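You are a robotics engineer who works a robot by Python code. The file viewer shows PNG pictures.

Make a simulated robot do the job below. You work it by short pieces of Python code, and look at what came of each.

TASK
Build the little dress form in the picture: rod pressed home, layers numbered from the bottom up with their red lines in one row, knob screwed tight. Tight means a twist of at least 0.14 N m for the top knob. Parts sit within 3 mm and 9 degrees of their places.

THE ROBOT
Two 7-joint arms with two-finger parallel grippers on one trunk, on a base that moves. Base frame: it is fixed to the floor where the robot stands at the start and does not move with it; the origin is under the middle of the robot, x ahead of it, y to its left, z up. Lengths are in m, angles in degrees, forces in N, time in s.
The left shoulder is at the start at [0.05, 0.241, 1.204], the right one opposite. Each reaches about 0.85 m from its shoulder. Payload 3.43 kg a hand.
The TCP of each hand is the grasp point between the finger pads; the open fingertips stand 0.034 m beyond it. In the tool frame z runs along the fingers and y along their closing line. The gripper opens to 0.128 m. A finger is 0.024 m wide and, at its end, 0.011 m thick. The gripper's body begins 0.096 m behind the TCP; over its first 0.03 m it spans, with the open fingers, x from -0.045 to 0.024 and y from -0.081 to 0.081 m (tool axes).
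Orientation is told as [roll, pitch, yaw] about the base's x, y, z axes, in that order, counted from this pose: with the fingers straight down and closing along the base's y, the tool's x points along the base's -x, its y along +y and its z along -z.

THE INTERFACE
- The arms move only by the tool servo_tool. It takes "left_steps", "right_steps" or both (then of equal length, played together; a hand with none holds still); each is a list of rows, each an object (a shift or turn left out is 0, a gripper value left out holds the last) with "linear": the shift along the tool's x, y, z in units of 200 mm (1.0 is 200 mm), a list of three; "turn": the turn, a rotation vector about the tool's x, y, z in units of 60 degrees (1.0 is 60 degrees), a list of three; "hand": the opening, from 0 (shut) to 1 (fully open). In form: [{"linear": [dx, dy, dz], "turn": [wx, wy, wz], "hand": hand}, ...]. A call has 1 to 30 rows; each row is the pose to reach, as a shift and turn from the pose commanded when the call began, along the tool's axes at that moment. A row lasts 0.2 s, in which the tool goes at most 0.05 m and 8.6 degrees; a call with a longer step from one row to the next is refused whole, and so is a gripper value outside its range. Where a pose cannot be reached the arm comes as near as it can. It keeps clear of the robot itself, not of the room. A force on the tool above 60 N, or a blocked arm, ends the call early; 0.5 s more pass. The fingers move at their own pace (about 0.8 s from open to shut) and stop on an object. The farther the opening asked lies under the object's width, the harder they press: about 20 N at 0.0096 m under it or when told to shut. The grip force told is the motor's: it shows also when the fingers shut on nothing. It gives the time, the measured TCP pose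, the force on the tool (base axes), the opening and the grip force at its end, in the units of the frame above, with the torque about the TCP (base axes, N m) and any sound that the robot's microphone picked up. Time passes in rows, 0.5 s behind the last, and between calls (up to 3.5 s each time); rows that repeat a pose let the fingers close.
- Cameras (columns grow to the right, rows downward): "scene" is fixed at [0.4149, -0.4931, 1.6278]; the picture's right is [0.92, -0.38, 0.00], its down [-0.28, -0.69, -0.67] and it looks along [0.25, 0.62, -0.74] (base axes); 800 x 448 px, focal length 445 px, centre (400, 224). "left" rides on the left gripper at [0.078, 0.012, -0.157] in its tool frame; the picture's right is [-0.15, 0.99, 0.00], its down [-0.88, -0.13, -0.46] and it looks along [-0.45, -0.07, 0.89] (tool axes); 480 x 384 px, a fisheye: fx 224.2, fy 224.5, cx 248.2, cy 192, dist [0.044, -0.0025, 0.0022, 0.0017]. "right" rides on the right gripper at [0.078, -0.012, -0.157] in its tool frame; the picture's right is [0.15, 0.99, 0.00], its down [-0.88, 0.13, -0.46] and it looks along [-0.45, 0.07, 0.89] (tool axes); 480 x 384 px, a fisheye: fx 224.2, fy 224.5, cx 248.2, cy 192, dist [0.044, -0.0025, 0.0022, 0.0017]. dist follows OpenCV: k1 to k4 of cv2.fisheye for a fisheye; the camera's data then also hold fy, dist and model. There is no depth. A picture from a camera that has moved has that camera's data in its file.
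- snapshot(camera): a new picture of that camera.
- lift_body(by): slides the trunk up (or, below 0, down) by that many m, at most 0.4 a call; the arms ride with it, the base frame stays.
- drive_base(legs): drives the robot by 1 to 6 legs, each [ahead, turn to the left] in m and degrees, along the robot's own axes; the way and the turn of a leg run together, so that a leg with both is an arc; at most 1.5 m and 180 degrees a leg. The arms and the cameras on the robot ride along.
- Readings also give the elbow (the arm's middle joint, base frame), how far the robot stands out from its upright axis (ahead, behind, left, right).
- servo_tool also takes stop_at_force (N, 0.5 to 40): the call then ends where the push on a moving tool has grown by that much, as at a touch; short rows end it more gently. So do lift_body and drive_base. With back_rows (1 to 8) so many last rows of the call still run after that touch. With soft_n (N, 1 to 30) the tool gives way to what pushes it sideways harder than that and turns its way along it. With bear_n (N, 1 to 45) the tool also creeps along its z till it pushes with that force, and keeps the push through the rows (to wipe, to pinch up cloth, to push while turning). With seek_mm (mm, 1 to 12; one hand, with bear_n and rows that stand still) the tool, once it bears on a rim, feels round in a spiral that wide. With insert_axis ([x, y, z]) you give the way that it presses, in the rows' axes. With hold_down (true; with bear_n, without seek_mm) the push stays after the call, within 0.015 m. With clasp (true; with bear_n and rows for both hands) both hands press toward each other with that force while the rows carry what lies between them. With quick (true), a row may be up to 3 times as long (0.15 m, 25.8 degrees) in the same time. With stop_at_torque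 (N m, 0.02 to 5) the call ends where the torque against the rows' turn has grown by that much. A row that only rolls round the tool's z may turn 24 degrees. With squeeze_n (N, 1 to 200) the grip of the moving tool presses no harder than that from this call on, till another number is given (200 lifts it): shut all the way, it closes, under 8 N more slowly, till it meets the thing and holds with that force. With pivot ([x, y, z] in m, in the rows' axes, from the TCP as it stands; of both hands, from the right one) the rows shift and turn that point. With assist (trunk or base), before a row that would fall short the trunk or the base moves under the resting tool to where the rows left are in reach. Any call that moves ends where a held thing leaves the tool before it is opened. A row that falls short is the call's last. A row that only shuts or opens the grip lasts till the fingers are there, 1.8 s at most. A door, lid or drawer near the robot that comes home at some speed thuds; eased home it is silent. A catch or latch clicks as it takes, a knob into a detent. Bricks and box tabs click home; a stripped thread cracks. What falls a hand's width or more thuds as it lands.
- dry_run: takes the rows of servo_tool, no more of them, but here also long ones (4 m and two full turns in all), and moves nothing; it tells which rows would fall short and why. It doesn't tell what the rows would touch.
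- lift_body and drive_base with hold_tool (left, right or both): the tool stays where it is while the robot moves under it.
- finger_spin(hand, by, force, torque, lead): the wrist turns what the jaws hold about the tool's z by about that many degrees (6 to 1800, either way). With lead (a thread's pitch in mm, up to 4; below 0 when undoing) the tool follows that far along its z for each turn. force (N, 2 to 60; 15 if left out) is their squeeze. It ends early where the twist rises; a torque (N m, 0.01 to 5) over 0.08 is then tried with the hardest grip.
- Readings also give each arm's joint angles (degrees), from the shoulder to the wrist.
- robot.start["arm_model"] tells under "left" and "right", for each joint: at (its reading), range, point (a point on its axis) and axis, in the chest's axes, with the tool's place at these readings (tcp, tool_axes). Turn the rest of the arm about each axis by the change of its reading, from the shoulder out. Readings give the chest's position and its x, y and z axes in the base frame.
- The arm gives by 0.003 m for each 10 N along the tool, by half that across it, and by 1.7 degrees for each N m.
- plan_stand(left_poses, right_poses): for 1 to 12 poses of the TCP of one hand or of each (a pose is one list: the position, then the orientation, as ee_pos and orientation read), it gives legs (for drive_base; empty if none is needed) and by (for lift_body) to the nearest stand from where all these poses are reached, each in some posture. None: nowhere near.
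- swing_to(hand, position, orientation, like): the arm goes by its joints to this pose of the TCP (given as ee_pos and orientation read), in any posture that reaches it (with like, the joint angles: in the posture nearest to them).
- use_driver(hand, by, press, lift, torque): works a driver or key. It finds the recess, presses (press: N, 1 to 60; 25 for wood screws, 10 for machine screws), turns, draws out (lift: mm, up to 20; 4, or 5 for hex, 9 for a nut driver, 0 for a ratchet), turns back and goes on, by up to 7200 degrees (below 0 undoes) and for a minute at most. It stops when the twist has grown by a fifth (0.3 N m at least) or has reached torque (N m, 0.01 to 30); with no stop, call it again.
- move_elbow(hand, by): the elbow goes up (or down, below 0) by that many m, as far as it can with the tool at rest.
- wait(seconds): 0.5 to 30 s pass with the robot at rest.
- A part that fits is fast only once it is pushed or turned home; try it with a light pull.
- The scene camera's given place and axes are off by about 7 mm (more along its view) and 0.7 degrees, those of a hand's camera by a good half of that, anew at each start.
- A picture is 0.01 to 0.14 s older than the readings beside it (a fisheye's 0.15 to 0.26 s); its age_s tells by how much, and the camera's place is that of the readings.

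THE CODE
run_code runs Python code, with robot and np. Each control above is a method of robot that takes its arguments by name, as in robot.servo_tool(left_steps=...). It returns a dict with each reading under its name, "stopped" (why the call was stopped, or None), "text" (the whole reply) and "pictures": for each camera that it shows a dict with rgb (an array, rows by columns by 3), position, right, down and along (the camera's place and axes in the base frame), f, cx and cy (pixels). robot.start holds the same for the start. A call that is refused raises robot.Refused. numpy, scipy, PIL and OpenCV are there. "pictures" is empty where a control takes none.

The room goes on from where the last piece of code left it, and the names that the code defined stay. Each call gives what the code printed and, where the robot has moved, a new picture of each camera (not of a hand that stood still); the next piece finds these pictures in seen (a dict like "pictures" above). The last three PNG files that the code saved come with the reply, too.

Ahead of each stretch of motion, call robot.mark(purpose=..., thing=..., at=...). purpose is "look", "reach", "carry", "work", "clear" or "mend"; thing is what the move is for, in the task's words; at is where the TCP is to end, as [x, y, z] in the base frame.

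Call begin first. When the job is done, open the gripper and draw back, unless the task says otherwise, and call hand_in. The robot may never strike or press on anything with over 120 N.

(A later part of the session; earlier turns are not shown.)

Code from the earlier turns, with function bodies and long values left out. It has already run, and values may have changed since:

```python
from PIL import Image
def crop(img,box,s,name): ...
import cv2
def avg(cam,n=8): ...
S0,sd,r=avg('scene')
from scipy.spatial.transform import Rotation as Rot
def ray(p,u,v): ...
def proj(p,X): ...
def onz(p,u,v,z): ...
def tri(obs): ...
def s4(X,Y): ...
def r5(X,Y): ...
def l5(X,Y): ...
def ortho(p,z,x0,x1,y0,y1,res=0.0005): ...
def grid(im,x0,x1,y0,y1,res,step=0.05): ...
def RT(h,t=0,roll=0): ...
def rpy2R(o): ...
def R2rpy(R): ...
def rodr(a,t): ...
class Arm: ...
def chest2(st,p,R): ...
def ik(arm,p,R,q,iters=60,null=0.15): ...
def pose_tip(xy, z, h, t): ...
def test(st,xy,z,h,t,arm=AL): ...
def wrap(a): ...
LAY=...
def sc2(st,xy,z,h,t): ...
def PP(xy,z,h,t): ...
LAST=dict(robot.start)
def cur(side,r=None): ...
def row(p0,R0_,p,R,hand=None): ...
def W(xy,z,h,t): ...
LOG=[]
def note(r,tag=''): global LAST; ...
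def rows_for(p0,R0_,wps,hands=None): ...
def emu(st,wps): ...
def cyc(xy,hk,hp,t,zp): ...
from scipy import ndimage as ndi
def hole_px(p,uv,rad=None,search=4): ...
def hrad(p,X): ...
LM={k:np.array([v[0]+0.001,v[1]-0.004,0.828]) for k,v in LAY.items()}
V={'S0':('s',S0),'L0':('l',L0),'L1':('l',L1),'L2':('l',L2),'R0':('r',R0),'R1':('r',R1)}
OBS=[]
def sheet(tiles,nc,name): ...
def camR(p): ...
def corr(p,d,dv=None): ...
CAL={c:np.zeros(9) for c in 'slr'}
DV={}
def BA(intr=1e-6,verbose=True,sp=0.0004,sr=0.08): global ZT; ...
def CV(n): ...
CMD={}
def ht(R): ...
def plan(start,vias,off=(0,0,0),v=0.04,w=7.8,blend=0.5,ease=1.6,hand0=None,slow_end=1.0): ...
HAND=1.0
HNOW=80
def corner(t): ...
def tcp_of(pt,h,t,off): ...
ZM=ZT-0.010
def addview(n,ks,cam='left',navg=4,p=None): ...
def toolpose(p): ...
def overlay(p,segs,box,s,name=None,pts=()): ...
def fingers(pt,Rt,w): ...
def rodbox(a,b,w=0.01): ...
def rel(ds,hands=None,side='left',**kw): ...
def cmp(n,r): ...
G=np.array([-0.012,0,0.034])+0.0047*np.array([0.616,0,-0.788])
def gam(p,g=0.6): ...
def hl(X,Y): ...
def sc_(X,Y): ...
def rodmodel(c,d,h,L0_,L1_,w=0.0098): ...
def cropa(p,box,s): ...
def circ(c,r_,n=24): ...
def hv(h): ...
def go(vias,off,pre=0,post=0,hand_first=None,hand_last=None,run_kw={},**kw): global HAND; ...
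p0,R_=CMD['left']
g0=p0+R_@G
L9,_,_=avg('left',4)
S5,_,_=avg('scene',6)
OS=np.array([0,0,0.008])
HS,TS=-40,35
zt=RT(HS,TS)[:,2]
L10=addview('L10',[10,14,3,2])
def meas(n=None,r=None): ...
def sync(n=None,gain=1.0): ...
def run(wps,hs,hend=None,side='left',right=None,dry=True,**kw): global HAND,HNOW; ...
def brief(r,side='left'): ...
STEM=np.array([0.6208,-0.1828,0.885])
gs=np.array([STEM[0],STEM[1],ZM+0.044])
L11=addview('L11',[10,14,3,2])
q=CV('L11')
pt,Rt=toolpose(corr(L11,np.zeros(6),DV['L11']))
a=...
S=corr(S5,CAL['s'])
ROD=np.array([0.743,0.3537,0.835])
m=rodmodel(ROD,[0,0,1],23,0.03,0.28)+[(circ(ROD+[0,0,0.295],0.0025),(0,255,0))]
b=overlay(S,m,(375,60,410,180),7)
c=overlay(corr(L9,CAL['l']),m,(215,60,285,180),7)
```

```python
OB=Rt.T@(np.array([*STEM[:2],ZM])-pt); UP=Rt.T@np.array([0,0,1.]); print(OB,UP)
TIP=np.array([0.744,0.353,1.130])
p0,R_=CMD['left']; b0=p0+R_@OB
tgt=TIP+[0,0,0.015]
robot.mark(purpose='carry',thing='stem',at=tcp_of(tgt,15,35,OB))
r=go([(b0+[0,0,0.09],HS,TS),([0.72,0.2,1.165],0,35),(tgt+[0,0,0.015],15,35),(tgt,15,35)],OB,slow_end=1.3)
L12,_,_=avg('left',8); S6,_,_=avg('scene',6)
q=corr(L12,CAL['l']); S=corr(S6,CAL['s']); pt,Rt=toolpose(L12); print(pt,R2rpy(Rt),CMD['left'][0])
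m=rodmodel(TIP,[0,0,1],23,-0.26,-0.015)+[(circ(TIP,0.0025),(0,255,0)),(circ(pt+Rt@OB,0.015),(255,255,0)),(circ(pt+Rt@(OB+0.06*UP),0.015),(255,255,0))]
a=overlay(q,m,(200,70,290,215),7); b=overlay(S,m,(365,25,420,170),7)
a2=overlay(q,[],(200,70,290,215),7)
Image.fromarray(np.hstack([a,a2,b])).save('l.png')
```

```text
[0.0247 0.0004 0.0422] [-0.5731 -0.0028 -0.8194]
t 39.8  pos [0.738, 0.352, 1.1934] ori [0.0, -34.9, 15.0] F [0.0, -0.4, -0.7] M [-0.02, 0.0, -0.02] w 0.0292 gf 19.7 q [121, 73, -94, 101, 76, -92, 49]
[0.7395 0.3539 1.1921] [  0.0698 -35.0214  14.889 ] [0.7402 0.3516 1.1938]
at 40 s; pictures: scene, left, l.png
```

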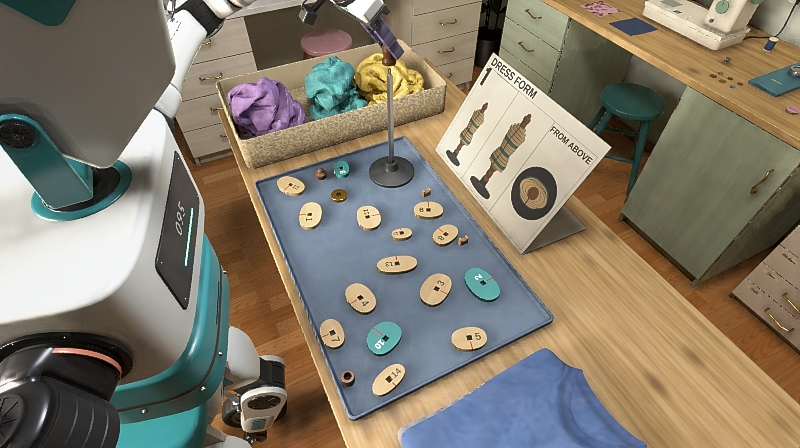

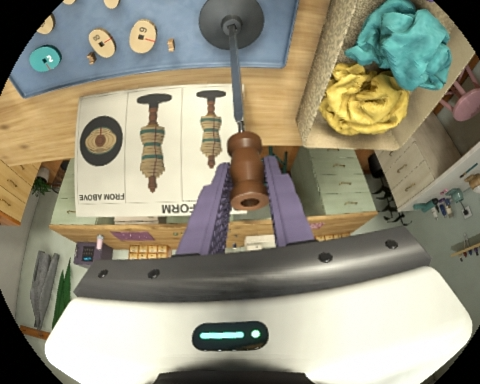

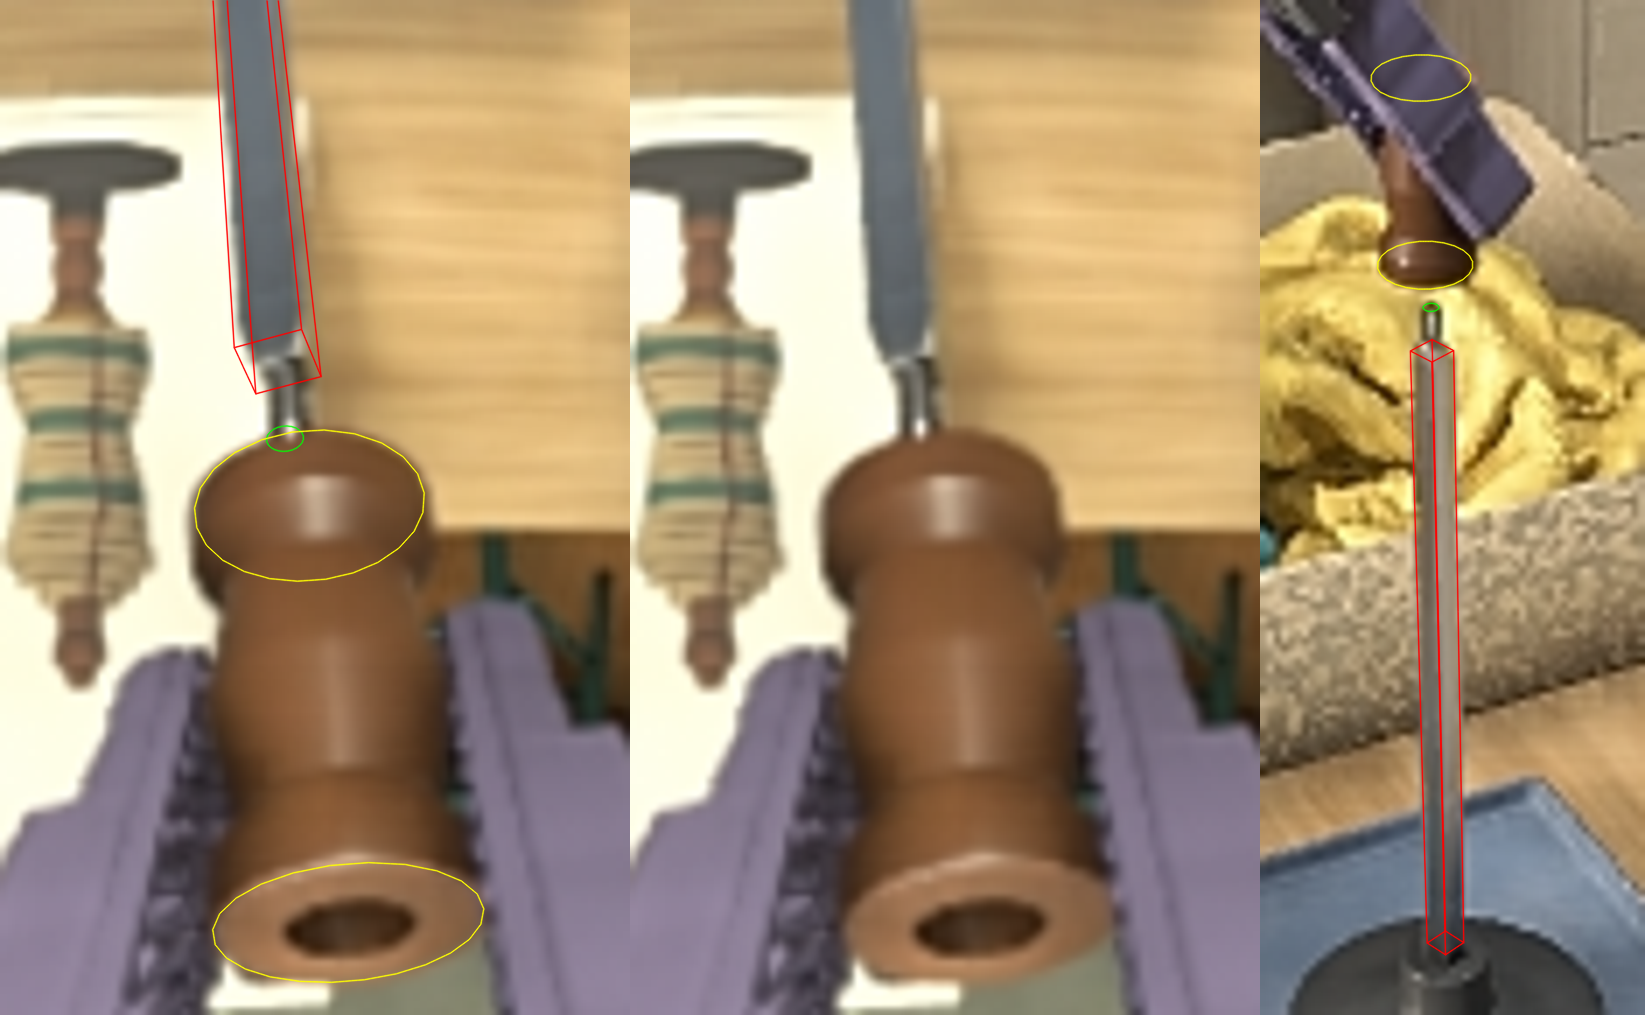

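```python
sx,sy=0.0003,-0.0017
ds=[[sx*0.6,sy*0.6,-0.003]]+[[sx,sy,-0.008-0.005*i] for i in range(16)]
robot.mark(purpose='carry',thing='stem',at=[0.7405,0.35,0.914])
r=rel(ds,stop_at_force=4)
print(CMD['left'][0])
```

```text
t 43.7  pos [0.7411, 0.3502, 1.1123] ori [0.0, -35.1, 14.9] F [-2.5, 0.8, 1.6] M [0.07, -0.03, 0.01] w 0.0291 gf 20.3 q [114, 77, -99, 108, 70, -82, 55]
[0.7405 0.3499 1.1108]
at 44 s; pictures: scene, left
```

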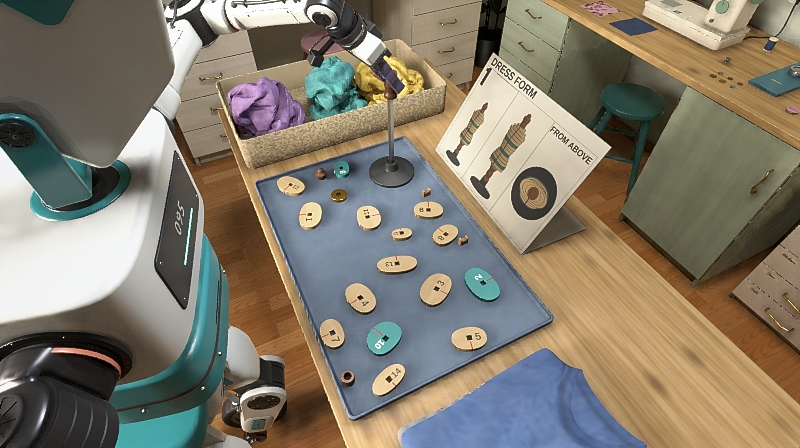

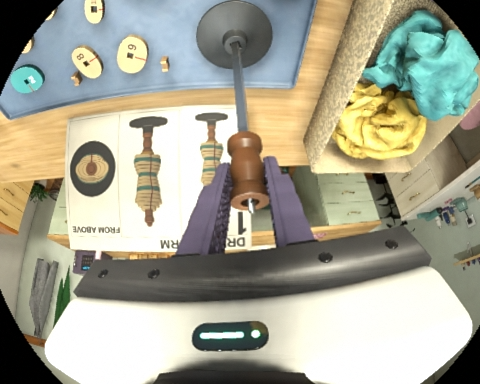

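```python
def ease(n): 
    s=np.arange(1,n+1)/n; return 3*s*s-2*s**3
ds=[[-0.001*min(1,4*s)-0.0007*s,0.0003*min(1,4*s)+0.0006*s,-0.190*s] for s in ease(11)]
r=rel(ds)
r=rel([[0,0,-0.002*(i+1)] for i in range(8)],stop_at_force=3)
p,R_=cur('left'); print('stem bottom',p+R_@OB,CMD['left'][0]+CMD['left'][1]@OB)
```

```text
t 46.4  pos [0.739, 0.3509, 0.9187] ori [-0.1, -35.0, 15.0] F [-0.3, 0.5, -0.2] M [0.0, -0.01, 0.0] w 0.0291 gf 20.5 q [91, 77, -109, 109, 49, -57, 72]
t 48.0 STOP pos [0.7386, 0.3494, 0.9146] ori [-0.1, -35.0, 15.0] F [-0.6, 0.4, 0.5] M [0.0, -0.01, 0.01] w 0.0291 gf 19.7 q [90, 77, -109, 108, 48, -56, 73]
    ['stopped in row 5 (left hand): the force on the tool changed by as much as was asked; the commanded pose now li']
stem bottom [0.7424 0.3507 0.8658] [0.7426 0.3522 0.8658]
at 48 s; pictures: scene, left
```

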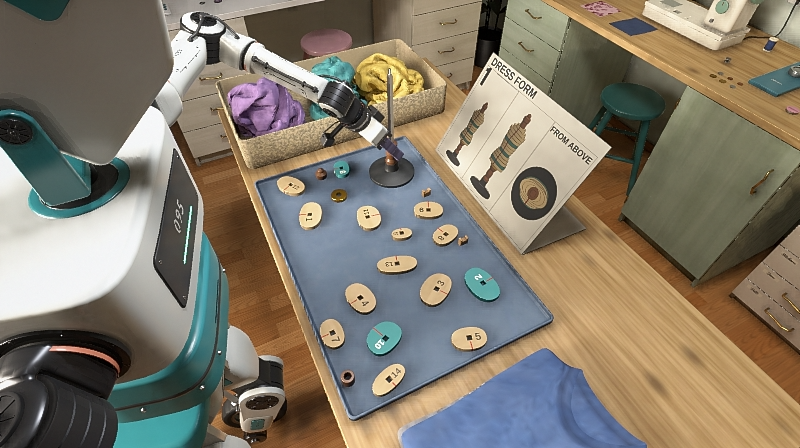

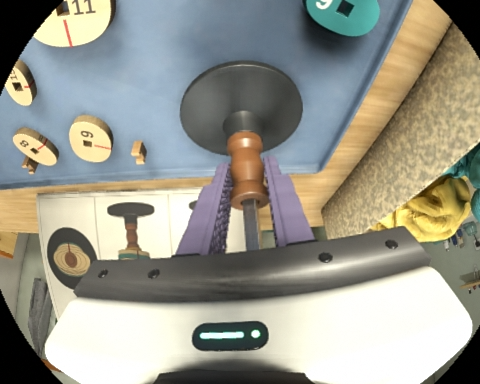

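```python
L13=addview('L13',[9,8,15,6]); BA(); 
def patch(q,c,z,half=0.055,res=0.0002): return ortho(q,z,c[0]-half,c[0]+half+res/2,c[1]-half,c[1]+half+res/2,res)
RF={1:.026,2:.027,3:.027,4:.026,5:.023,6:.02,7:.021,8:.023,9:.027,10:.033,11:.031,12:.026,13:.02,14:.017,15:.014}
def mlayer(q,c,z,red,k,show=None,res=0.0002,half=0.05):
    im=patch(q,c,z,half,res).astype(float); n=im.shape[0]; ii,jj=np.mgrid[:n,:im.shape[1]]
    X=half+res/2-ii*res; Y=half+res/2-jj*res
    g=ndi.gaussian_filter(im[...,1],2); cx=cy=0
    gs=ndi.uniform_filter(g,35); msk=np.hypot(X,Y)<0.004; a=np.argmin(np.where(msk,gs,1e9)); cx,cy=X.flat[a],Y.flat[a]
    for it in range(3):
        cr,sr=np.cos(np.radians(red)),np.sin(np.radians(red)); U=(X-cx)*cr+(Y-cy)*sr; Wv=-(X-cx)*sr+(Y-cy)*cr
        box=np.maximum(abs(U),abs(Wv)); ring=(box>0.0075)&(box<0.0095)
        bg=np.percentile(g[ring],55); lo=np.percentile(g[box<0.004],75)
        w=np.clip((bg-g)/(bg-lo),0,1); w=np.clip((w-0.25)/0.5,0,1)*(box<0.0072)
        cx=(w*X).sum()/w.sum(); cy=(w*Y).sum()/w.sum(); side=np.sqrt(w.sum())*res
        U=(X-cx)*cr+(Y-cy)*sr; Wv=-(X-cx)*sr+(Y-cy)*cr
        rg=(im[...,0]-im[...,1])/(im[...,0]+im[...,1]+20); rg=ndi.gaussian_filter(rg,2)
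        band=(U>0.010)&(U<RF[k]-0.002)&(abs(Wv)<0.005)
        base=np.percentile(rg[band],30); top=np.percentile(rg[band],97); wr=np.clip((rg-base)/(top-base)-0.3,0,None)*band
        red=red+np.degrees((wr*U*Wv).sum()/(wr*U*U).sum())
    out=np.array([c[0]+cx,c[1]+cy,z])
    if show is not None:
        t=im.astype(np.uint8).copy(); f=lambda x,y:(int(16*(half+res/2-y)/res),int(16*(half+res/2-x)/res))
        cs=[f(cx+0.0075*np.cos(np.radians(red+45+90*i)),cy+0.0075*np.sin(np.radians(red+45+90*i))) for i in range(5)]
        cv2.polylines(t,[np.int32(cs)],False,(0,255,0),1,cv2.LINE_AA,4)
        cv2.line(t,f(cx-0.04*np.cos(np.radians(red)),cy-0.04*np.sin(np.radians(red))),f(cx+0.045*np.cos(np.radians(red)),cy+0.045*np.sin(np.radians(red))),(0,0,255),1,cv2.LINE_AA,4)
        show.append(t)
    return out,red,side
RED={}; tl=[]
best={1:['L0','S0'],2:['L3','L5','L2'],3:['L3','L2','S0'],4:['L1','L2','S0'],5:['L2','L3','S0'],6:['L0','S0'],7:['L1','L2','S0'],8:['L2','L1','L6'],9:['L6','L13','S0'],10:['L2','L1','L11'],11:['L1','S0'],12:['S0','R1'],13:['L1','L3','S0'],14:['L11','L2','S0'],15:['L2','S0']}
for k,vs in best.items():
    o=[mlayer(CV(n),LM[k],ZT,LAY[k][2],k,tl if i==0 else None) for i,n in enumerate(vs)]
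    RED[k]=np.mean([a[1] for a in o]); print(k,[(np.round((a[0]-LM[k])[:2]*1000,1).tolist(),round(a[1],1),round(a[2]*1000,1)) for a in o])
sheet([cv2.resize(t,(330,330),interpolation=cv2.INTER_AREA) for t in tl],5,'t.png')
```

```text
L13 [(9, [-0.33, 0.52]), (8, [-0.06, 0.5]), (15, [-0.16, 0.4])]
S0 rms 0.07 max 0.15 
L0 rms 0.07 max 0.15 [0. 0. 0.]
L1 rms 0.10 max 0.22 [-0.1 -0.3 -1. ]
L2 rms 0.11 max 0.20 [-0.1  0.4  0.9]
R0 rms 0.09 max 0.21 [ 0.1 -0.1 -0.1]
R1 rms 0.09 max 0.17 [-0.   0.2  0.1]
L3 rms 0.08 max 0.13 [-0.4 -0.5 -0.3]
L4 rms 0.07 max 0.14 [ 0.6 -0.1 -0.1]
L5 rms 0.07 max 0.13 [ 0.3  0.1 -0.3]
L6 rms 0.07 max 0.09 [-0.  -0.1  0. ]
L10 rms 0.10 max 0.16 [-0.1 -0.   1.8]
L11 rms 0.07 max 0.13 [-0.2  0.4  0. ]
L13 rms 0.05 max 0.08 [-0.1  0.1 -0.1]
cost 41.57638629968443 ZT 0.8356850262266258 +- 0.0009251242104547738
s [  1.1  -0.9 -10.1] [-0.08  0.09  0.39] [-0. -0. -0.] sd [2.  2.1 1.3] [0.11 0.11 0.08]
l [1.8 1.6 0.9] [-0.1  -0.54  0.26] [0. 0. 0.] sd [0.4 0.5 0.8] [0.07 0.06 0.06]
r [3.7 2.1 0.5] [-0.37 -0.04  0.01] [ 0. -0. -0.] sd [1.2 1.4 0.9] [0.16 0.13 0.09]
1 [([-0.0, -0.0], np.float64(158.7), np.float64(9.9)), ([0.2, -0.0], np.float64(157.4), np.float64(10.0))]
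2 [([0.0, -0.0], np.float64(8.5), np.float64(11.0)), ([-0.1, -0.1], np.float64(8.4), np.float64(11.0)), ([0.2, 0.0], np.float64(9.3), np.float64(11.2))]
3 [([0.0, 0.1], np.float64(-55.8), np.float64(10.6)), ([-0.1, -0.0], np.float64(-55.0), np.float64(10.5)), ([-0.1, 0.2], np.float64(-54.6), np.float64(10.2))]
4 [([-0.2, -0.0], np.float64(-165.1), np.float64(10.6)), ([0.0, 0.1], np.float64(-165.0), np.float64(10.4)), ([0.1, 0.1], np.float64(-165.8), np.float64(10.0))]
5 [([-0.3, 0.2], np.float64(-103.3), np.float64(10.4)), ([0.0, -0.0], np.float64(-104.2), np.float64(10.3)), ([-0.1, -0.0], np.float64(-104.3), np.float64(10.2))]
6 [([0.4, 0.3], np.float64(171.0), np.float64(11.3)), ([-0.3, -0.5], np.float64(169.5), np.float64(9.9))]
7 [([-0.2, -0.2], np.float64(182.6), np.float64(10.2)), ([0.2, -0.2], np.float64(182.5), np.float64(10.4)), ([0.1, 0.2], np.float64(182.5), np.float64(10.2))]
8 [([-0.4, -0.1], np.float64(110.4), np.float64(10.4)), ([0.3, 0.2], np.float64(109.6), np.float64(10.5)), ([0.2, -0.2], np.float64(110.1), np.float64(10.1))]
9 [([-0.1, 0.1], np.float64(65.5), np.float64(10.4)), ([0.1, -0.3], np.float64(65.2), np.float64(10.5)), ([0.4, 0.3], np.float64(65.7), np.float64(11.1))]
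10 [([-0.1, 0.1], np.float64(116.0), np.float64(10.8)), ([-0.0, -0.1], np.float64(116.5), np.float64(10.4)), ([0.3, -0.3], np.float64(116.1), np.float64(11.0))]
11 [([0.2, 0.1], np.float64(-4.5), np.float64(10.4)), ([0.2, -0.1], np.float64(-4.8), np.float64(10.1))]
12 [([0.1, 0.0], np.float64(-147.0), np.float64(9.9)), ([-0.2, 0.3], np.float64(-145.3), np.float64(10.5))]
13 [([0.2, 0.1], np.float64(74.0), np.float64(10.5)), ([-0.2, 0.1], np.float64(74.4), np.float64(10.2)), ([0.4, -0.1], np.float64(74.6), np.float64(10.0))]
14 [([-0.1, -0.1], np.float64(-68.5), np.float64(10.5)), ([0.5, 0.2], np.float64(-68.5), np.float64(10.2)), ([0.1, -0.2], np.float64(-68.2), np.float64(10.2))]
15 [([0.1, -0.2], np.float64(78.5), np.float64(10.0)), ([0.1, 0.4], np.float64(77.8), np.float64(9.9))]
at 48 s; pictures: t.png
```

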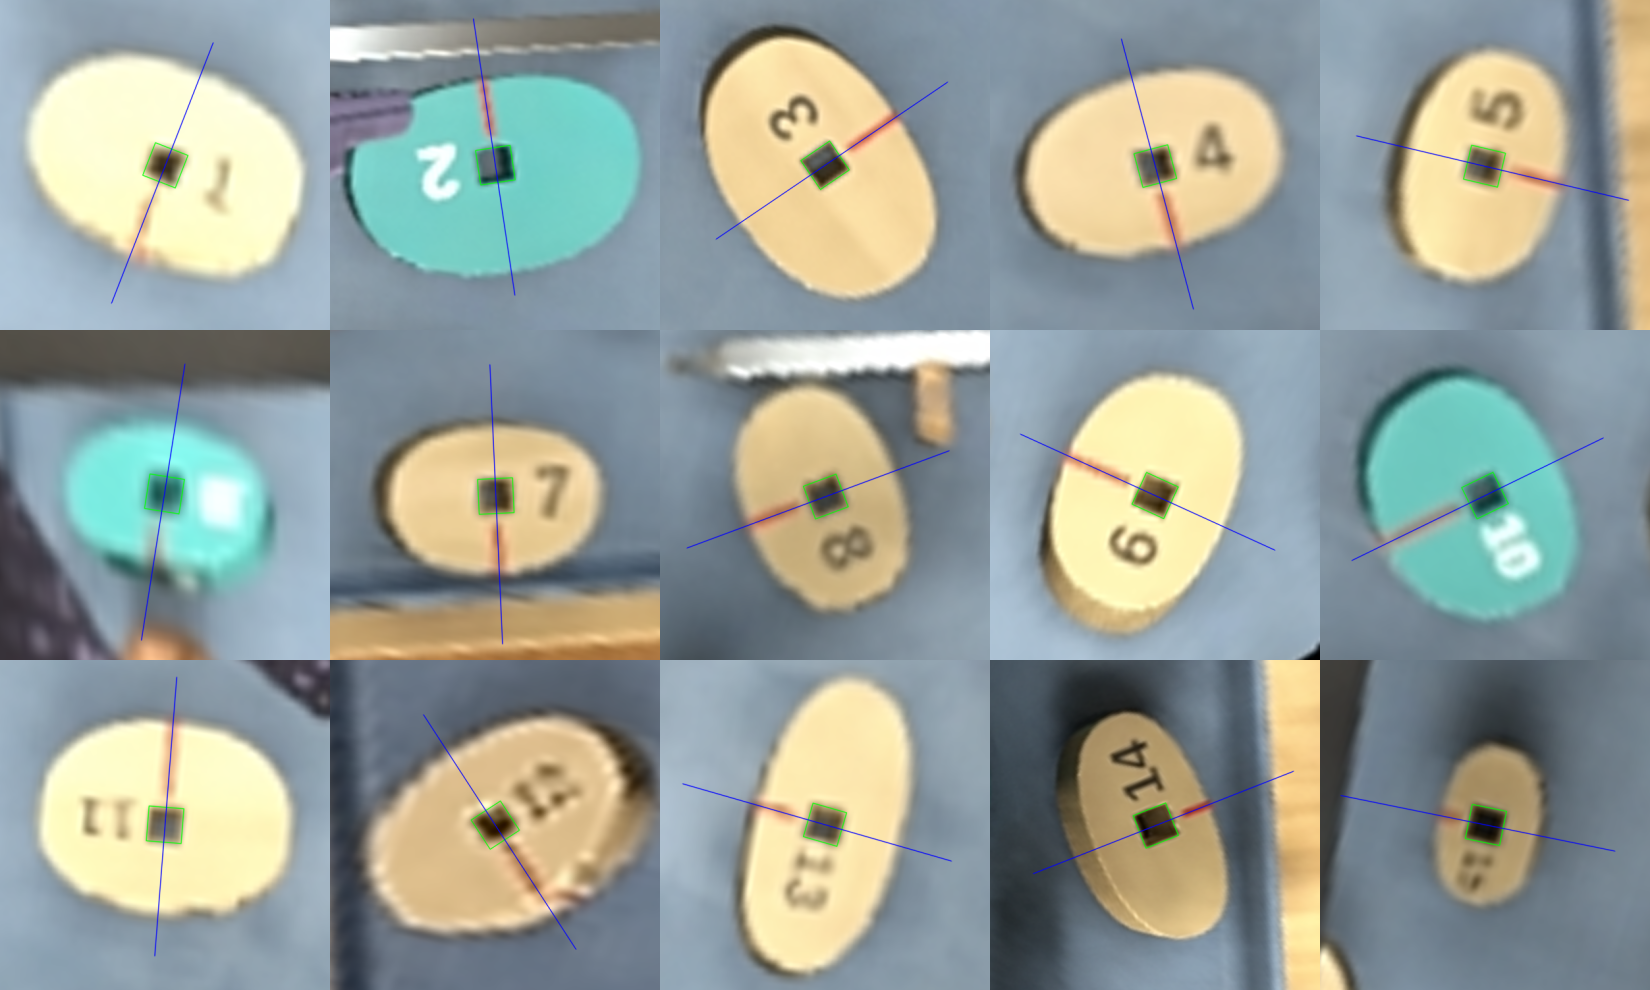

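```python
def samp(q,P): 
    uv=proj(q,P)-0.5; return np.stack([ndi.map_coordinates(q['rgb'][...,c].astype(float),[uv[:,1],uv[:,0]],order=1,cval=-1) for c in range(3)],-1)
def edge(q,c,phi,teal):
    rs=np.arange(0.008,0.06,0.0002); col=samp(q,c+rs[:,None]*hv(phi))
    f=(col[:,1]-col[:,2])+(0.0 if teal else 1.0)*(col[:,0]-col[:,2]); 
    if teal: f=col[:,1]-col[:,0]
    hi=np.percentile(f[:60],80); lo=np.percentile(f[-120:],20); i=np.nonzero(f>(hi+lo)/2)[0]
    j=np.nonzero(np.diff(i)>25)[0]; 
    return rs[i[j[0]] if len(j) else i[-1]]
DIM={}
for k,vs in best.items():
    o=[]
    for ph in (12,-12,180,84,-96,96,-84):
        o.append([edge(CV(n),LM[k],RED[k]+ph,k in(2,6,10)) for n in set(vs+['S0'])])
    o=np.array(o); md=np.sort(o,1)
    print(k,'front',np.round(np.sort(o[:2].ravel())*1000,0),'back',np.round(md[2]*1000,0),'side',np.round(np.sort(o[3:].ravel())*1000,0))
S=corr(S0,CAL['s'])
X,e=tri([(S,*s4(334,274)),(CV('L0'),*l5(1128,476)),(CV('R1'),380+402/9,130+254/9)]); print('brass',X,e); BR=X
m=[(circ(BR,0.018),(255,0,0)),(circ(BR,0.007),(255,0,0)),(circ([*BR[:2],ZM],0.018),(0,255,0))]
Image.fromarray(np.hstack([overlay(CV('L0'),m,(280,205,312,237),16),overlay(S,m,(323,180,355,212),16),overlay(CV('R1'),m,(408,142,440,174),16)])).save('l.png')
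```

```text
1 front [26. 26. 30. 30.] back [30. 30.] side [42. 42. 42. 43. 43. 43. 49. 49.]
2 front [27. 27. 27. 27. 28. 28. 28. 29.] back [32. 33. 33. 34.] side [14. 14. 14. 14. 15. 17. 18. 43. 43. 44. 44. 44. 44. 44. 44. 45.]
3 front [26. 27. 27. 27. 27. 28.] back [31. 31. 32.] side [42. 42. 42. 42. 42. 42. 42. 42. 44. 44. 44. 44.]
4 front [25. 25. 25. 25. 27. 27.] back [27. 27. 29.] side [39. 39. 39. 39. 39. 39. 39. 39. 40. 41. 41. 41.]
5 front [21. 23. 23. 24. 26. 26.] back [23. 26. 28.] side [34. 35. 35. 35. 35. 35. 35. 35. 35. 35. 36. 37.]
6 front [24. 28. 37. 38.] back [20. 23.] side [11. 12. 13. 14. 30. 31. 31. 32.]
7 front [19. 19. 20. 21. 22. 22.] back [22. 22. 24.] side [32. 32. 32. 32. 32. 32. 32. 33. 34. 34. 34. 35.]
8 front [25. 25. 25. 25. 27. 27. 32. 34.] back [22. 22. 24. 25.] side [16. 18. 34. 34. 34. 34. 34. 35. 35. 36. 36. 37. 37. 38. 38. 39.]
9 front [29. 29. 30. 30. 30. 30.] back [23. 23. 29.] side [36. 36. 36. 36. 36. 36. 37. 37. 44. 45. 46. 47.]
10 front [16. 18. 36. 36. 36. 36. 37. 37.] back [24. 24. 24. 24.] side [16. 18. 18. 19. 37. 37. 37. 37. 37. 37. 37. 37. 38. 38. 38. 39.]
11 front [32. 32. 32. 32.] back [26. 27.] side [38. 38. 38. 38. 38. 38. 42. 43.]
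12 front [31. 32. 33. 33.] back [26. 27.] side [39. 40. 40. 40. 44. 44. 46. 46.]
13 front [20. 21. 21. 22. 22. 23.] back [23. 23. 26.] side [30. 44. 44. 45. 45. 45. 45. 45. 45. 46. 46. 46.]
14 front [13. 16. 17. 18. 19. 60.] back [20. 22. 26.] side [34. 35. 36. 36. 36. 36. 36. 36. 37. 37. 38. 39.]
15 front [14. 14. 15. 16.] back [17. 21.] side [23. 24. 24. 24. 24. 24. 25. 25.]
brass [0.5821 0.3188 0.8348] [array([-0.1,  0.7]), array([0.2, 0.2]), array([0.4, 0.2])]
at 48 s; pictures: l.png
```

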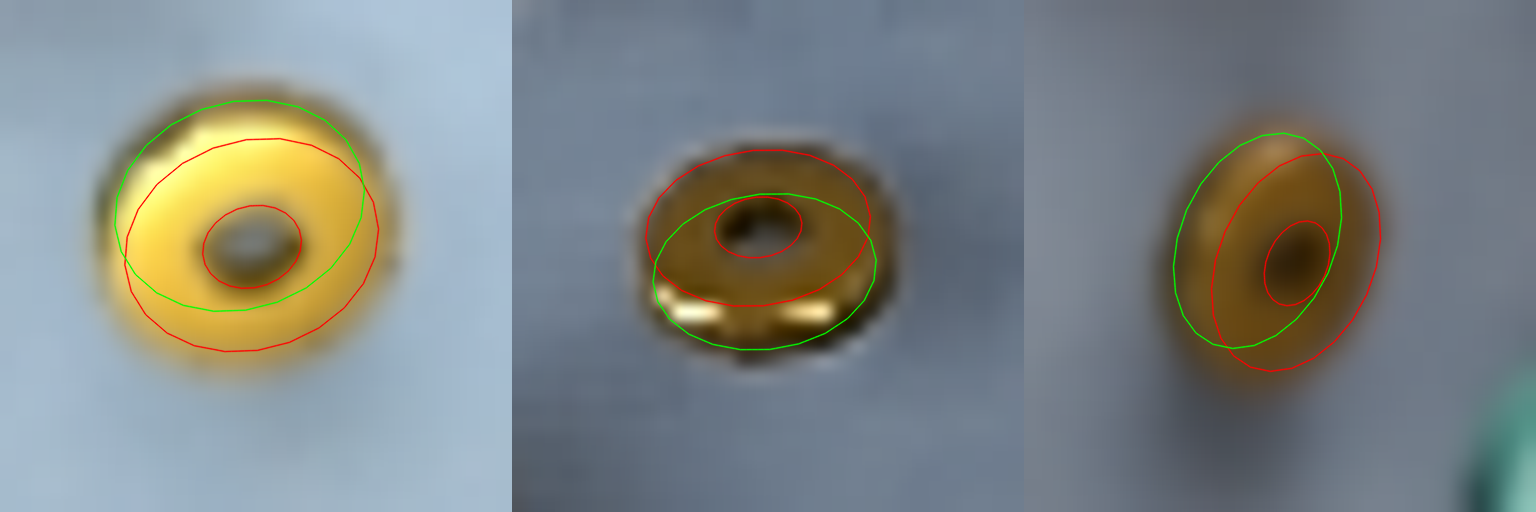

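```python
DIM={1:(26,30,42),2:(27,33,44),3:(27,31,42),4:(25,27,39),5:(23,23,35),6:(21,20.5,31),7:(22,22,32),8:(25,22,34),9:(30,23,36),10:(36,24,37),11:(32,26,38),12:(28,26,40),13:(21.5,23,45),14:(17,20,36),15:(14.5,17,24)}
ZM=0.825; AX=np.array([0.7433,0.3528]); STACK=0.9255
OTHER={'knob':([0.56,0.408],0.016,0.858),'neck':([0.452,-0.152],0.013,0.846),'rest1':([0.803,0.056],0.015,0.848),'rest2':([0.792,0.23],0.015,0.848)}
def obstacles():
    P=[[*AX,z,0.007] for z in np.arange(0.86,1.135,0.005)]
    P+=[[*AX,z,0.016] for z in np.arange(0.86,0.912,0.01)]
    for z in np.arange(0.94,STACK-0.003,0.008):
        for a in range(0,360,20): P.append([*(AX+0.04*np.cos(np.radians(a))*hv(23)[:2]+0.03*np.sin(np.radians(a))*hv(113)[:2]),z,0.003])
    for a in range(0,360,15): P.append([*(AX+0.058*hv(a)[:2]),0.829,0.004])
    for c,r_,z in OTHER.values(): P.append([*c,z-r_,r_])
    for x in np.arange(0.38,1.0,0.015): P.append([x,0.515+(x-0.389)*0.057,0.92,0.01]); P.append([x,0.59+(x-0.389)*0.057,0.95,0.03])
    for y in np.arange(-0.025,0.41,0.02):
        for s in np.linspace(0,1,12): P.append([0.916-0.04*y+0.15*s,y,0.822+0.26*s,0.003])
    return np.array(P)
def boxes(w):
    return {'f+':([0,w/2+0.007,0.0],[0.012,0.007,0.034]),'f-':([0,-w/2-0.007,0.0],[0.012,0.007,0.034]),'F+':([0,w/2+0.011,-0.055],[0.014,0.011,0.045]),'F-':([0,-w/2-0.011,-0.055],[0.014,0.011,0.045]),
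     'body':([-0.009,0,-0.13],[0.036,0.082,0.034]),'wrist':([0,0,-0.22],[0.05,0.05,0.06]),'cam':([0.075,0.012,-0.18],[0.035,0.03,0.03])}
def clearance(wps,hs,pre=None):
    P=obstacles(); out={}
    W_=[pre or CMD['left']]+list(wps); H_=[hs[0]]+list(hs)
    for i in range(1,len(W_)):
        for s in (0.5,1):
            p=W_[i-1][0]*(1-s)+W_[i][0]*s; R_=Rot.from_matrix([W_[i-1][1],W_[i][1]]).mean([1-s+1e-9,s]).as_matrix()
            Q=(P[:,:3]-p)@R_
            for n,(c,h) in boxes(max(H_[i]*0.128,WHELD)).items():
                d=np.linalg.norm(np.maximum(abs(Q-c)-h,0),axis=1)-P[:,3]; j=d.argmin()
                if n not in out or d[j]<out[n][0]: out[n]=(d[j],i,np.round(P[j,:3],2).tolist())
    return out
WHELD=0
def go(vias,off,pre=0,post=0,hand_first=None,hand_last=None,run_kw={},minclear=0.004,test=False,**kw):
    global HAND
    h0=HAND if hand_first is None else hand_first
    wps,hs,he=plan(CMD['left'],vias,off,hand0=h0,**kw)
    wps=[CMD['left']]*pre+wps+[wps[-1]]*post; hs=[h0]*pre+hs+[hs[-1] if hand_last is None else hand_last]*post
    c=clearance(wps,hs); bad={k:v for k,v in c.items() if v[0]<0.02}
    if bad: print('near',{k:(round(v[0]*1000),v[1],v[2]) for k,v in bad.items()},'rows',len(wps))
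    if len(wps)>30: print('too long',len(wps)); return None
    if test: print(len(wps),robot.dry_run(left_steps=rows_for(*CMD['left'],wps,hs))['text']); return None
    if min(v[0] for v in c.values())<minclear: print('NOT RUN'); return None
    return run(wps,hs,he,**run_kw)
def gpoint(t,d=0.004):
    """tool point that is to lie over the part's middle, at the height of the lowest fingertip corner"""
    if t==0: return np.array([0,0,0.034])
    return corner(t)+RT(0,t).T@np.array([d,0,0])
p0,R_=CMD['left']; OG=gpoint(26,0.0025); g0=p0+R_@OG
e1=g0-0.055*hv(15)+[0,0,0.008]
robot.mark(purpose='clear',thing='stem',at=tcp_of(e1,15,33,OG))
r=go([(e1,15,33,0.5)],OG,pre=1,hand_first=0.44,v=0.03); sync(None,0.3)
gb=np.array([0.5825,0.3185,ZM+0.004])
robot.mark(purpose='reach',thing='brass disc',at=tcp_of(gb,15,26,OG))
r=go([(gb+[0,0,0.05],15,26),(gb,15,26)],OG,v=0.03,slow_end=1.6)
```

```text
near {'f+': (11, 1, [0.74, 0.35, 0.89]), 'f-': (13, 1, [0.74, 0.35, 0.89]), 'F+': (16, 1, [0.74, 0.35, 0.91]), 'F-': (17, 1, [0.74, 0.35, 0.91]), 'body': (16, 1, [0.74, 0.35, 1.02])} rows 5
t 49.8  pos [0.6876, 0.336, 0.9236] ori [-0.1, -33.4, 15.0] F [0.2, -0.1, 1.1] M [0.0, 0.02, 0.03] w 0.0638 gf 0.2 q [90, 83, -108, 120, 47, -62, 76]
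sync [ 0.7 -0.9  0.6] [ 0.02 -0.41 -0.05]
t 51.7  pos [0.576, 0.3169, 0.8639] ori [0.1, -26.1, 14.9] F [0.4, 0.1, 0.6] M [-0.02, -0.01, 0.0] w 0.0638 gf 0.0 q [79, 89, -112, 134, 37, -62, 86]
at 52 s; pictures: scene, left
```

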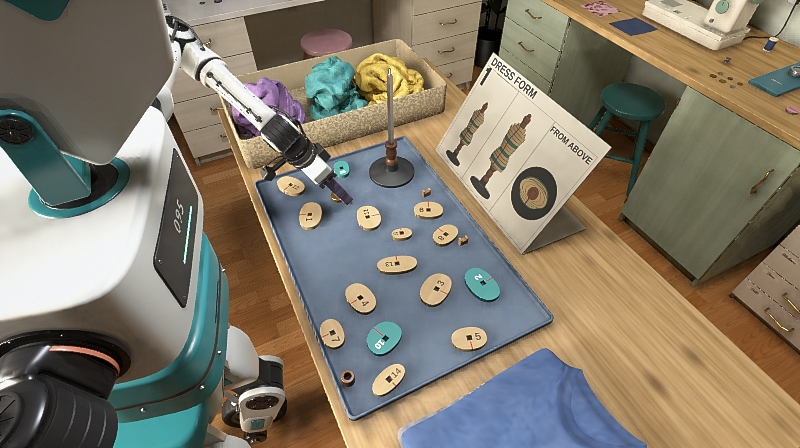

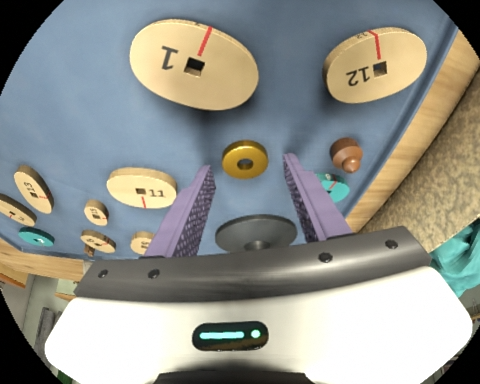

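```python
def addview(n,ks,navg=4,p=None,verbose=True):
    if p is None: p,_,_=avg('left',navg)
    V[n]=('l',p); q=corr(p,CAL['l']); got=[]
    for k in ks:
        uv=proj(q,LM[k])
        if not(10<uv[0]<470 and 8<uv[1]<250) or np.hypot(uv[0]-248,uv[1]-192)>262: continue
        d=LM[k]-q['position']; 
        if -d[2]/np.linalg.norm(d)<0.38: continue
        # skip what the fingers hide
        if occl(p,uv): continue
        try: c,rd,sd=mlayer(q,LM[k],ZT,RED[k],k)
        except Exception: continue
        if not(0.0092<sd<0.0118) or not np.linalg.norm(c-LM[k])<0.005 or not abs(wrap(rd-RED[k]))<4: continue
        OBS.append((n,k,proj(q,c))); got.append((k,np.round((c-LM[k])[:2]*1000,1).tolist(),round(float(rd),1)))
    if verbose: print(n,got)
    return p
def occl(p,uv,m=6):
    q=corr(p,CAL['l']); pt,Rt=toolpose(p); w=LAST['left_width']
    for sg in (1,-1):
        P=np.array([pt+Rt@np.array([x,sg*(w/2+y),z]) for x in(-.013,.013) for z,ys in((0.034,(0,0.012)),(0.0,(0,0.017)),(-0.09,(0,0.022))) for y in ys])
        hull=cv2.convexHull(proj(q,P).astype(np.float32))
        if cv2.pointPolygonTest(hull,(float(uv[0]),float(uv[1])),True)>-m: return True
    return uv[1]>262-(uv[0]-100)*0.11-m
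ONMAT=list(range(1,16))
L14=addview('L14',ONMAT); BA(verbose=False); print(ZT,DV['L14'][:3]*1000,np.degrees(DV['L14'][3:]))
q=CV('L14'); pt,Rt=toolpose(corr(L14,np.zeros(6),DV['L14'])); print('grip pt: vision',pt+Rt@OG,'read',cur('left')[0]+cur('left')[1]@OG,'cmd',CMD['left'][0]+CMD['left'][1]@OG)
BR=np.array([0.5825,0.3185,0.834]); KN=np.array([0.56,0.408,ZM])
m=[(circ(BR,0.018),(255,0,0)),(circ(BR,0.007),(255,0,0)),(circ([*BR[:2],ZM+0.004],0.021),(0,255,0))]
Image.fromarray(np.vstack([overlay(q,m,(200,125,380,200),8),overlay(q,[],(200,125,380,200),8)])).save('l.png')
```

```text
L14 [(1, [-2.4, -2.3], 158.7)]
0.8349598684094848 [0.9273 0.8714 0.1643] [ 0.0567 -0.0685  0.0299]
grip pt: vision [0.5832 0.3181 0.8269] read [0.5824 0.3187 0.8281] cmd [0.5825 0.3185 0.829 ]
at 52 s; pictures: l.png
```

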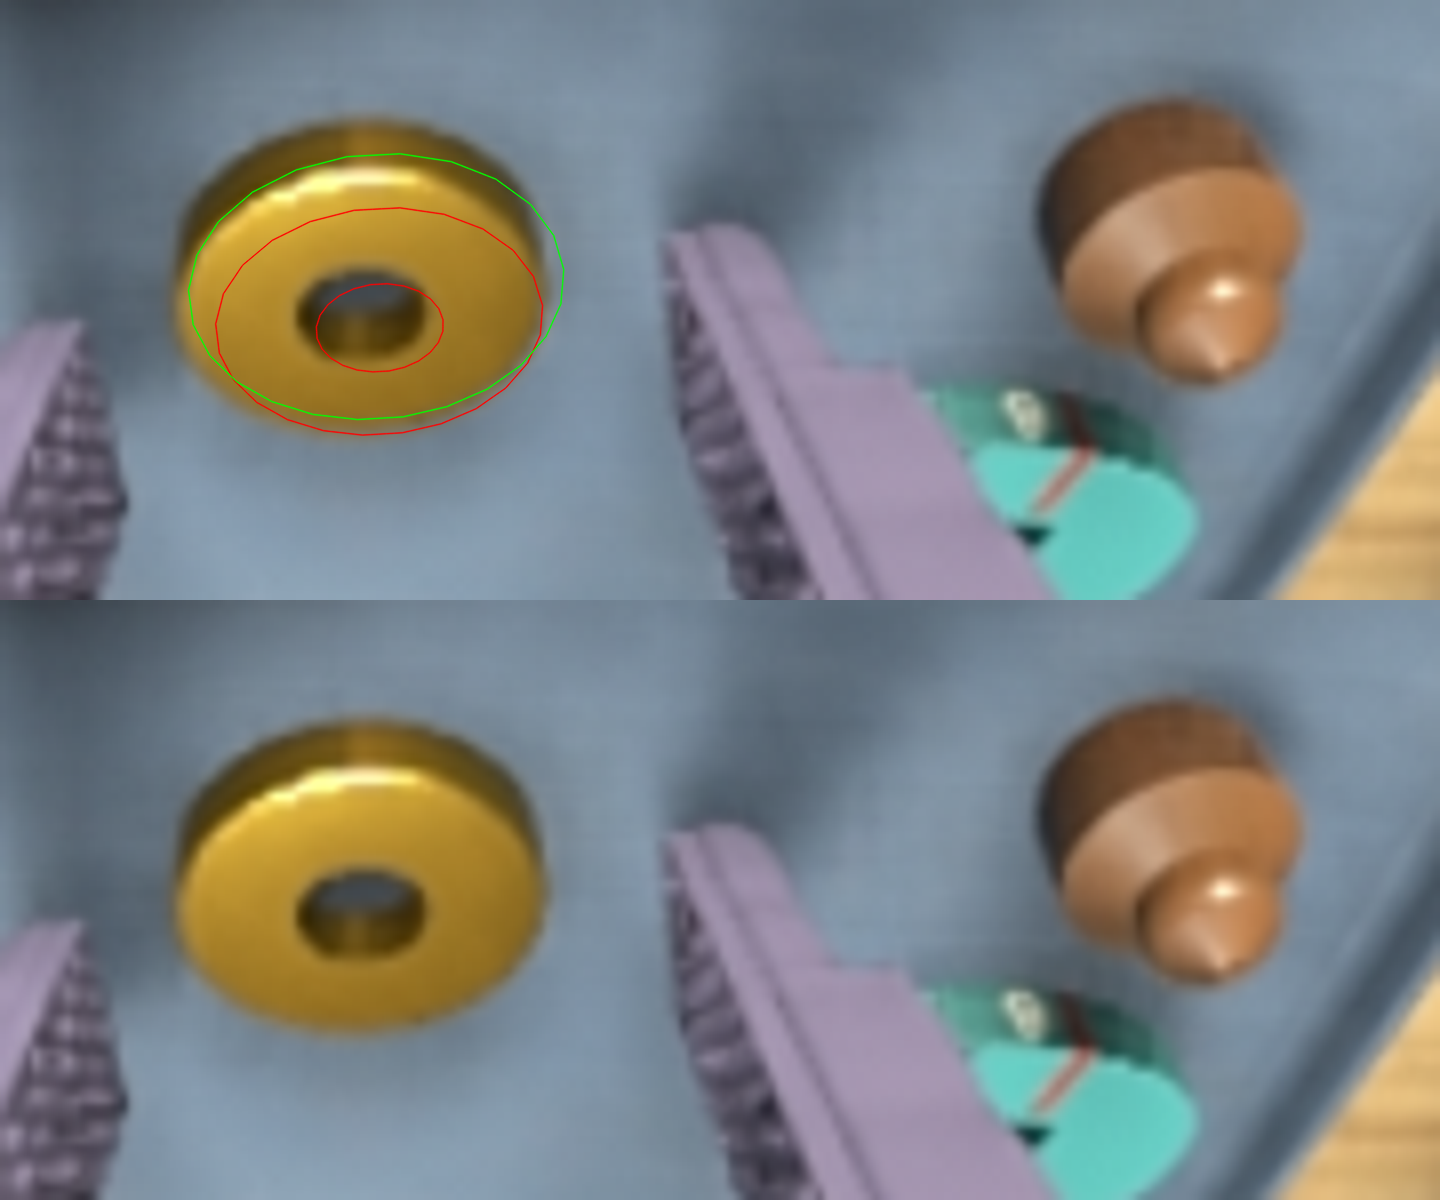

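```python
q=corr(L14,CAL['l']); tl=[]
for k in (1,12,11,13,15):
    uv=proj(q,LM[k]); d=LM[k]-q['position']
    c,rd,sd=mlayer(q,LM[k],ZT,RED[k],k,tl); print(k,uv,occl(L14,uv),-d[2]/np.linalg.norm(d),(c-LM[k])*1000,rd,sd)
sheet([cv2.resize(t,(330,330),interpolation=cv2.INTER_AREA) for t in tl],5,'t.png')
```

```text
1 [196.0218  68.1725] False 0.9215754053337005 [-1.2545 -1.0598  0.    ] 158.7335492313907 0.009849867398226722
12 [384.0993  70.3873] False 0.7667542007362653 [-0.2317 -3.6431  0.    ] -147.87419099987753 0.010054156127538117
11 [142.309  193.7899] False 0.5591826334090065 [-4.1673 -0.619   0.    ] -5.3864336012144065 0.009865388750320144
13 [ 34.4037 197.013 ] False 0.40004610604053287 [-4.2592  2.6454  0.    ] 72.21639796280871 0.010250508720253428
15 [ 97.4757 218.9708] False 0.4230554244764751 [-5.6502  0.8999  0.    ] 72.47328830878556 0.010244020715376253
at 52 s; pictures: t.png
```

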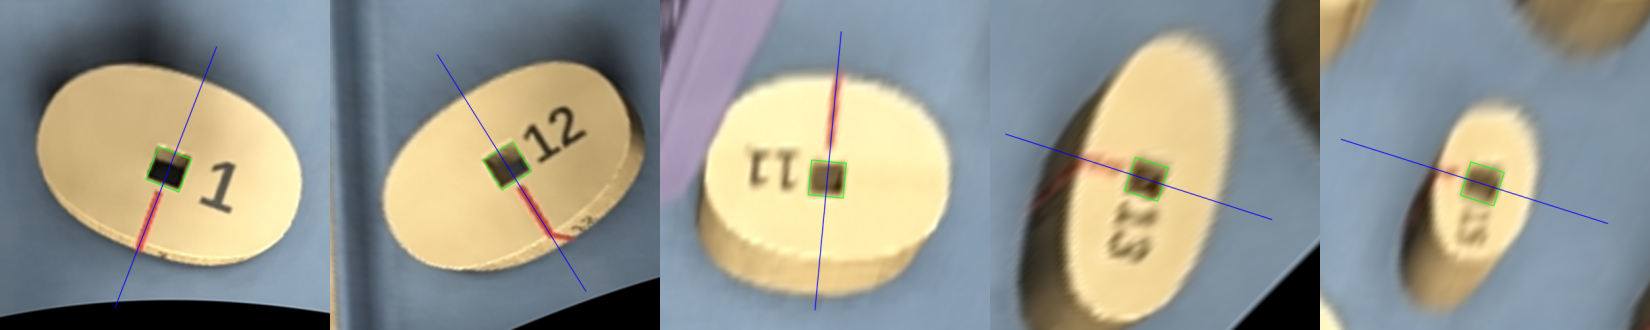

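```python
def addview(n,ks,navg=4,p=None,verbose=True,tol=0.007):
    if p is None: p,_,_=avg('left',navg); SRC[n]=(cur('left'),CMD['left'])
    V[n]=('l',p); q=corr(p,CAL['l']); got=[]
    OBS[:]=[o for o in OBS if o[0]!=n]
    for k in ks:
        uv=proj(q,LM[k])
        if not(10<uv[0]<470 and 8<uv[1]<250) or np.hypot(uv[0]-248,uv[1]-192)>262: continue
        d=LM[k]-q['position']; 
        if -d[2]/np.linalg.norm(d)<0.38 or occl(p,uv): continue
        try: c,rd,sd=mlayer(q,LM[k],ZT,RED[k],k)
        except Exception: continue
        if not(0.0092<sd<0.0118) or not np.linalg.norm(c-LM[k])<tol or not abs(wrap(rd-RED[k]))<4: continue
        OBS.append((n,k,proj(q,c))); got.append((k,np.round((c-LM[k])[:2]*1000,1).tolist(),round(float(rd),1)))
    if verbose: print(n,got)
    return p
SRC={}
for i,(t_,l) in enumerate(LOG): print(i,l['time'],l['left_ee_pos'],l['cmd'][0] if 'cmd' in l else '')
addview('L14',ONMAT,p=L14)
BA(sp=0.001,sr=0.1)
```

```text
0 4.7 [0.5294, 0.1693, 1.0397] 
1 6.4 [0.7061, 0.0592, 1.0405] 
2 9.7 [0.8242, 0.0023, 0.8853] [0.8233 0.0015 0.8841]
3 12.7 [0.8215, 0.0013, 0.8592] [0.8215 0.0013 0.8592]
4 13.8 [0.822, 0.0, 0.8598] [0.8215 0.0013 0.8597]
5 18.8 [0.7211, 0.3503, 1.0394] [0.7206 0.3494 1.0395]
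6 23.6 [0.7163, 0.3403, 0.9935] [0.7163 0.3403 0.9935]
7 25.8 [0.7145, 0.3407, 0.9924] [0.7145 0.3407 0.9924]
8 26.8 [0.7164, 0.3401, 0.9937] [0.7145 0.3407 0.9972]
9 30.2 [0.6783, 0.3241, 1.009] [0.6782 0.3254 1.0088]
10 34.2 [0.6146, -0.1813, 0.8817] [ 0.6171 -0.1798  0.8765]
11 35.2 [0.6165, -0.1789, 0.8751] [ 0.6173 -0.1799  0.8755]
12 39.8 [0.738, 0.352, 1.1934] [0.7402 0.3516 1.1938]
13 43.7 [0.7411, 0.3502, 1.1123] [0.7405 0.3499 1.1108]
14 46.4 [0.739, 0.3509, 0.9187] [0.7388 0.3508 0.9208]
15 48.0 [0.7386, 0.3494, 0.9146] [0.7388 0.3508 0.9146]
16 49.8 [0.6876, 0.336, 0.9236] [0.6869 0.3369 0.923 ]
17 51.7 [0.576, 0.3169, 0.8639] [0.5761 0.3168 0.8648]
L14 [(1, [-1.3, -1.1], 158.7), (11, [-4.2, -0.6], -5.4), (12, [-0.2, -3.6], -147.9), (13, [-4.3, 2.6], 72.2)]
S0 rms 0.07 max 0.16 
L0 rms 0.05 max 0.08 [ 0.2 -0.3 -0.3]
L1 rms 0.06 max 0.18 [-0.4 -0.8 -1.9]
L2 rms 0.08 max 0.18 [-0.1  0.5  1.2]
R0 rms 0.08 max 0.20 [ 0.2 -0.3 -0.3]
R1 rms 0.10 max 0.19 [0.1 0.7 0.3]
L3 rms 0.04 max 0.09 [-0.3 -0.7 -0.6]
L4 rms 0.05 max 0.09 [ 1.  -0.3 -0.3]
L5 rms 0.05 max 0.09 [ 0.5  0.1 -0.5]
L6 rms 0.07 max 0.11 [-0.3 -0.3 -0.4]
L10 rms 0.06 max 0.11 [-0.3 -0.   1.9]
L11 rms 0.05 max 0.09 [-0.4  0.5 -0.1]
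L13 rms 0.05 max 0.07 [-0.5 -0.  -0.6]
L14 rms 0.06 max 0.10 [0.5 1.6 2.3]
cost 29.366480779377937 ZT 0.8350408807127411 +- 0.001344383098768175
s [ 0.8 -0.6 -9.8] [-0.1   0.11  0.33] [-0.  0.  0.] sd [2.  2.3 1.8] [0.11 0.11 0.09]
l [2.  1.7 1.5] [-0.06 -0.57  0.21] [0. 0. 0.] sd [0.7 0.7 1.1] [0.08 0.07 0.07]
r [3.5 1.8 1.2] [-0.37 -0.09 -0.03] [ 0. -0. -0.] sd [1.5 1.6 1.3] [0.17 0.13 0.1 ]
at 52 s; pictures: none, as the robot has not moved
```

```python
def vpose(n): return toolpose(corr(V[n][1],np.zeros(6),DV[n]))
q=CV('L14'); pt,Rt=vpose('L14'); print('grip pt',pt+Rt@OG)
BR=onz(q,200+361/8,125+314/8,ZM+0.008); print(BR)
KN=onz(q,200+1147/8,125+222/8,ZM+0.003); print('knob foot',KN, tri([(q,200+1218/8,125+378/8),(corr(S0,CAL['s']),270+406/8,140+224/8)]))
gb=np.array([BR[0],BR[1],ZM+0.0006])
robot.mark(purpose='reach',thing='brass disc',at=tcp_of(gb,15,26,OG))
r=go([(gb,15,26,0.45)],OG,post=2,hand_last=0)
L15=addview('L15',ONMAT); BA(sp=0.001,sr=0.1,verbose=False)
q=CV('L15'); pt,Rt=vpose('L15'); print('grip pt',pt+Rt@OG)
m=[(circ(BR,0.02),(255,0,0)),(circ(BR,0.007),(255,0,0)),(circ([*BR[:2],ZM],0.02),(0,255,0))]
overlay(q,m,(200,125,300,200),10,'l.png');
```

```text
grip pt [0.5827 0.3188 0.8289]
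[0.583  0.3176 0.833 ]
knob foot [0.5657 0.41   0.828 ] (array([0.5641, 0.4088, 0.8551]), [array([0.6, 0.6]), array([0. , 0.3])])
t 53.0  pos [0.5759, 0.316, 0.8613] ori [0.0, -26.1, 15.0] F [-0.22, 0.48, 0.15] M [-0.03, -0.01, 0.0] w 0.0384 gf 20.2 q [79, 89, -112, 133, 37, -62, 87]
L15 [(1, [-0.3, -0.1], 158.7), (6, [0.3, 0.8], 170.5), (11, [0.8, -0.4], -5.3), (12, [-0.3, 1.0], -147.6), (13, [0.8, -0.9], 71.4)]
grip pt [0.5826 0.3171 0.824 ]
at 53 s; pictures: scene, left, l.png
```

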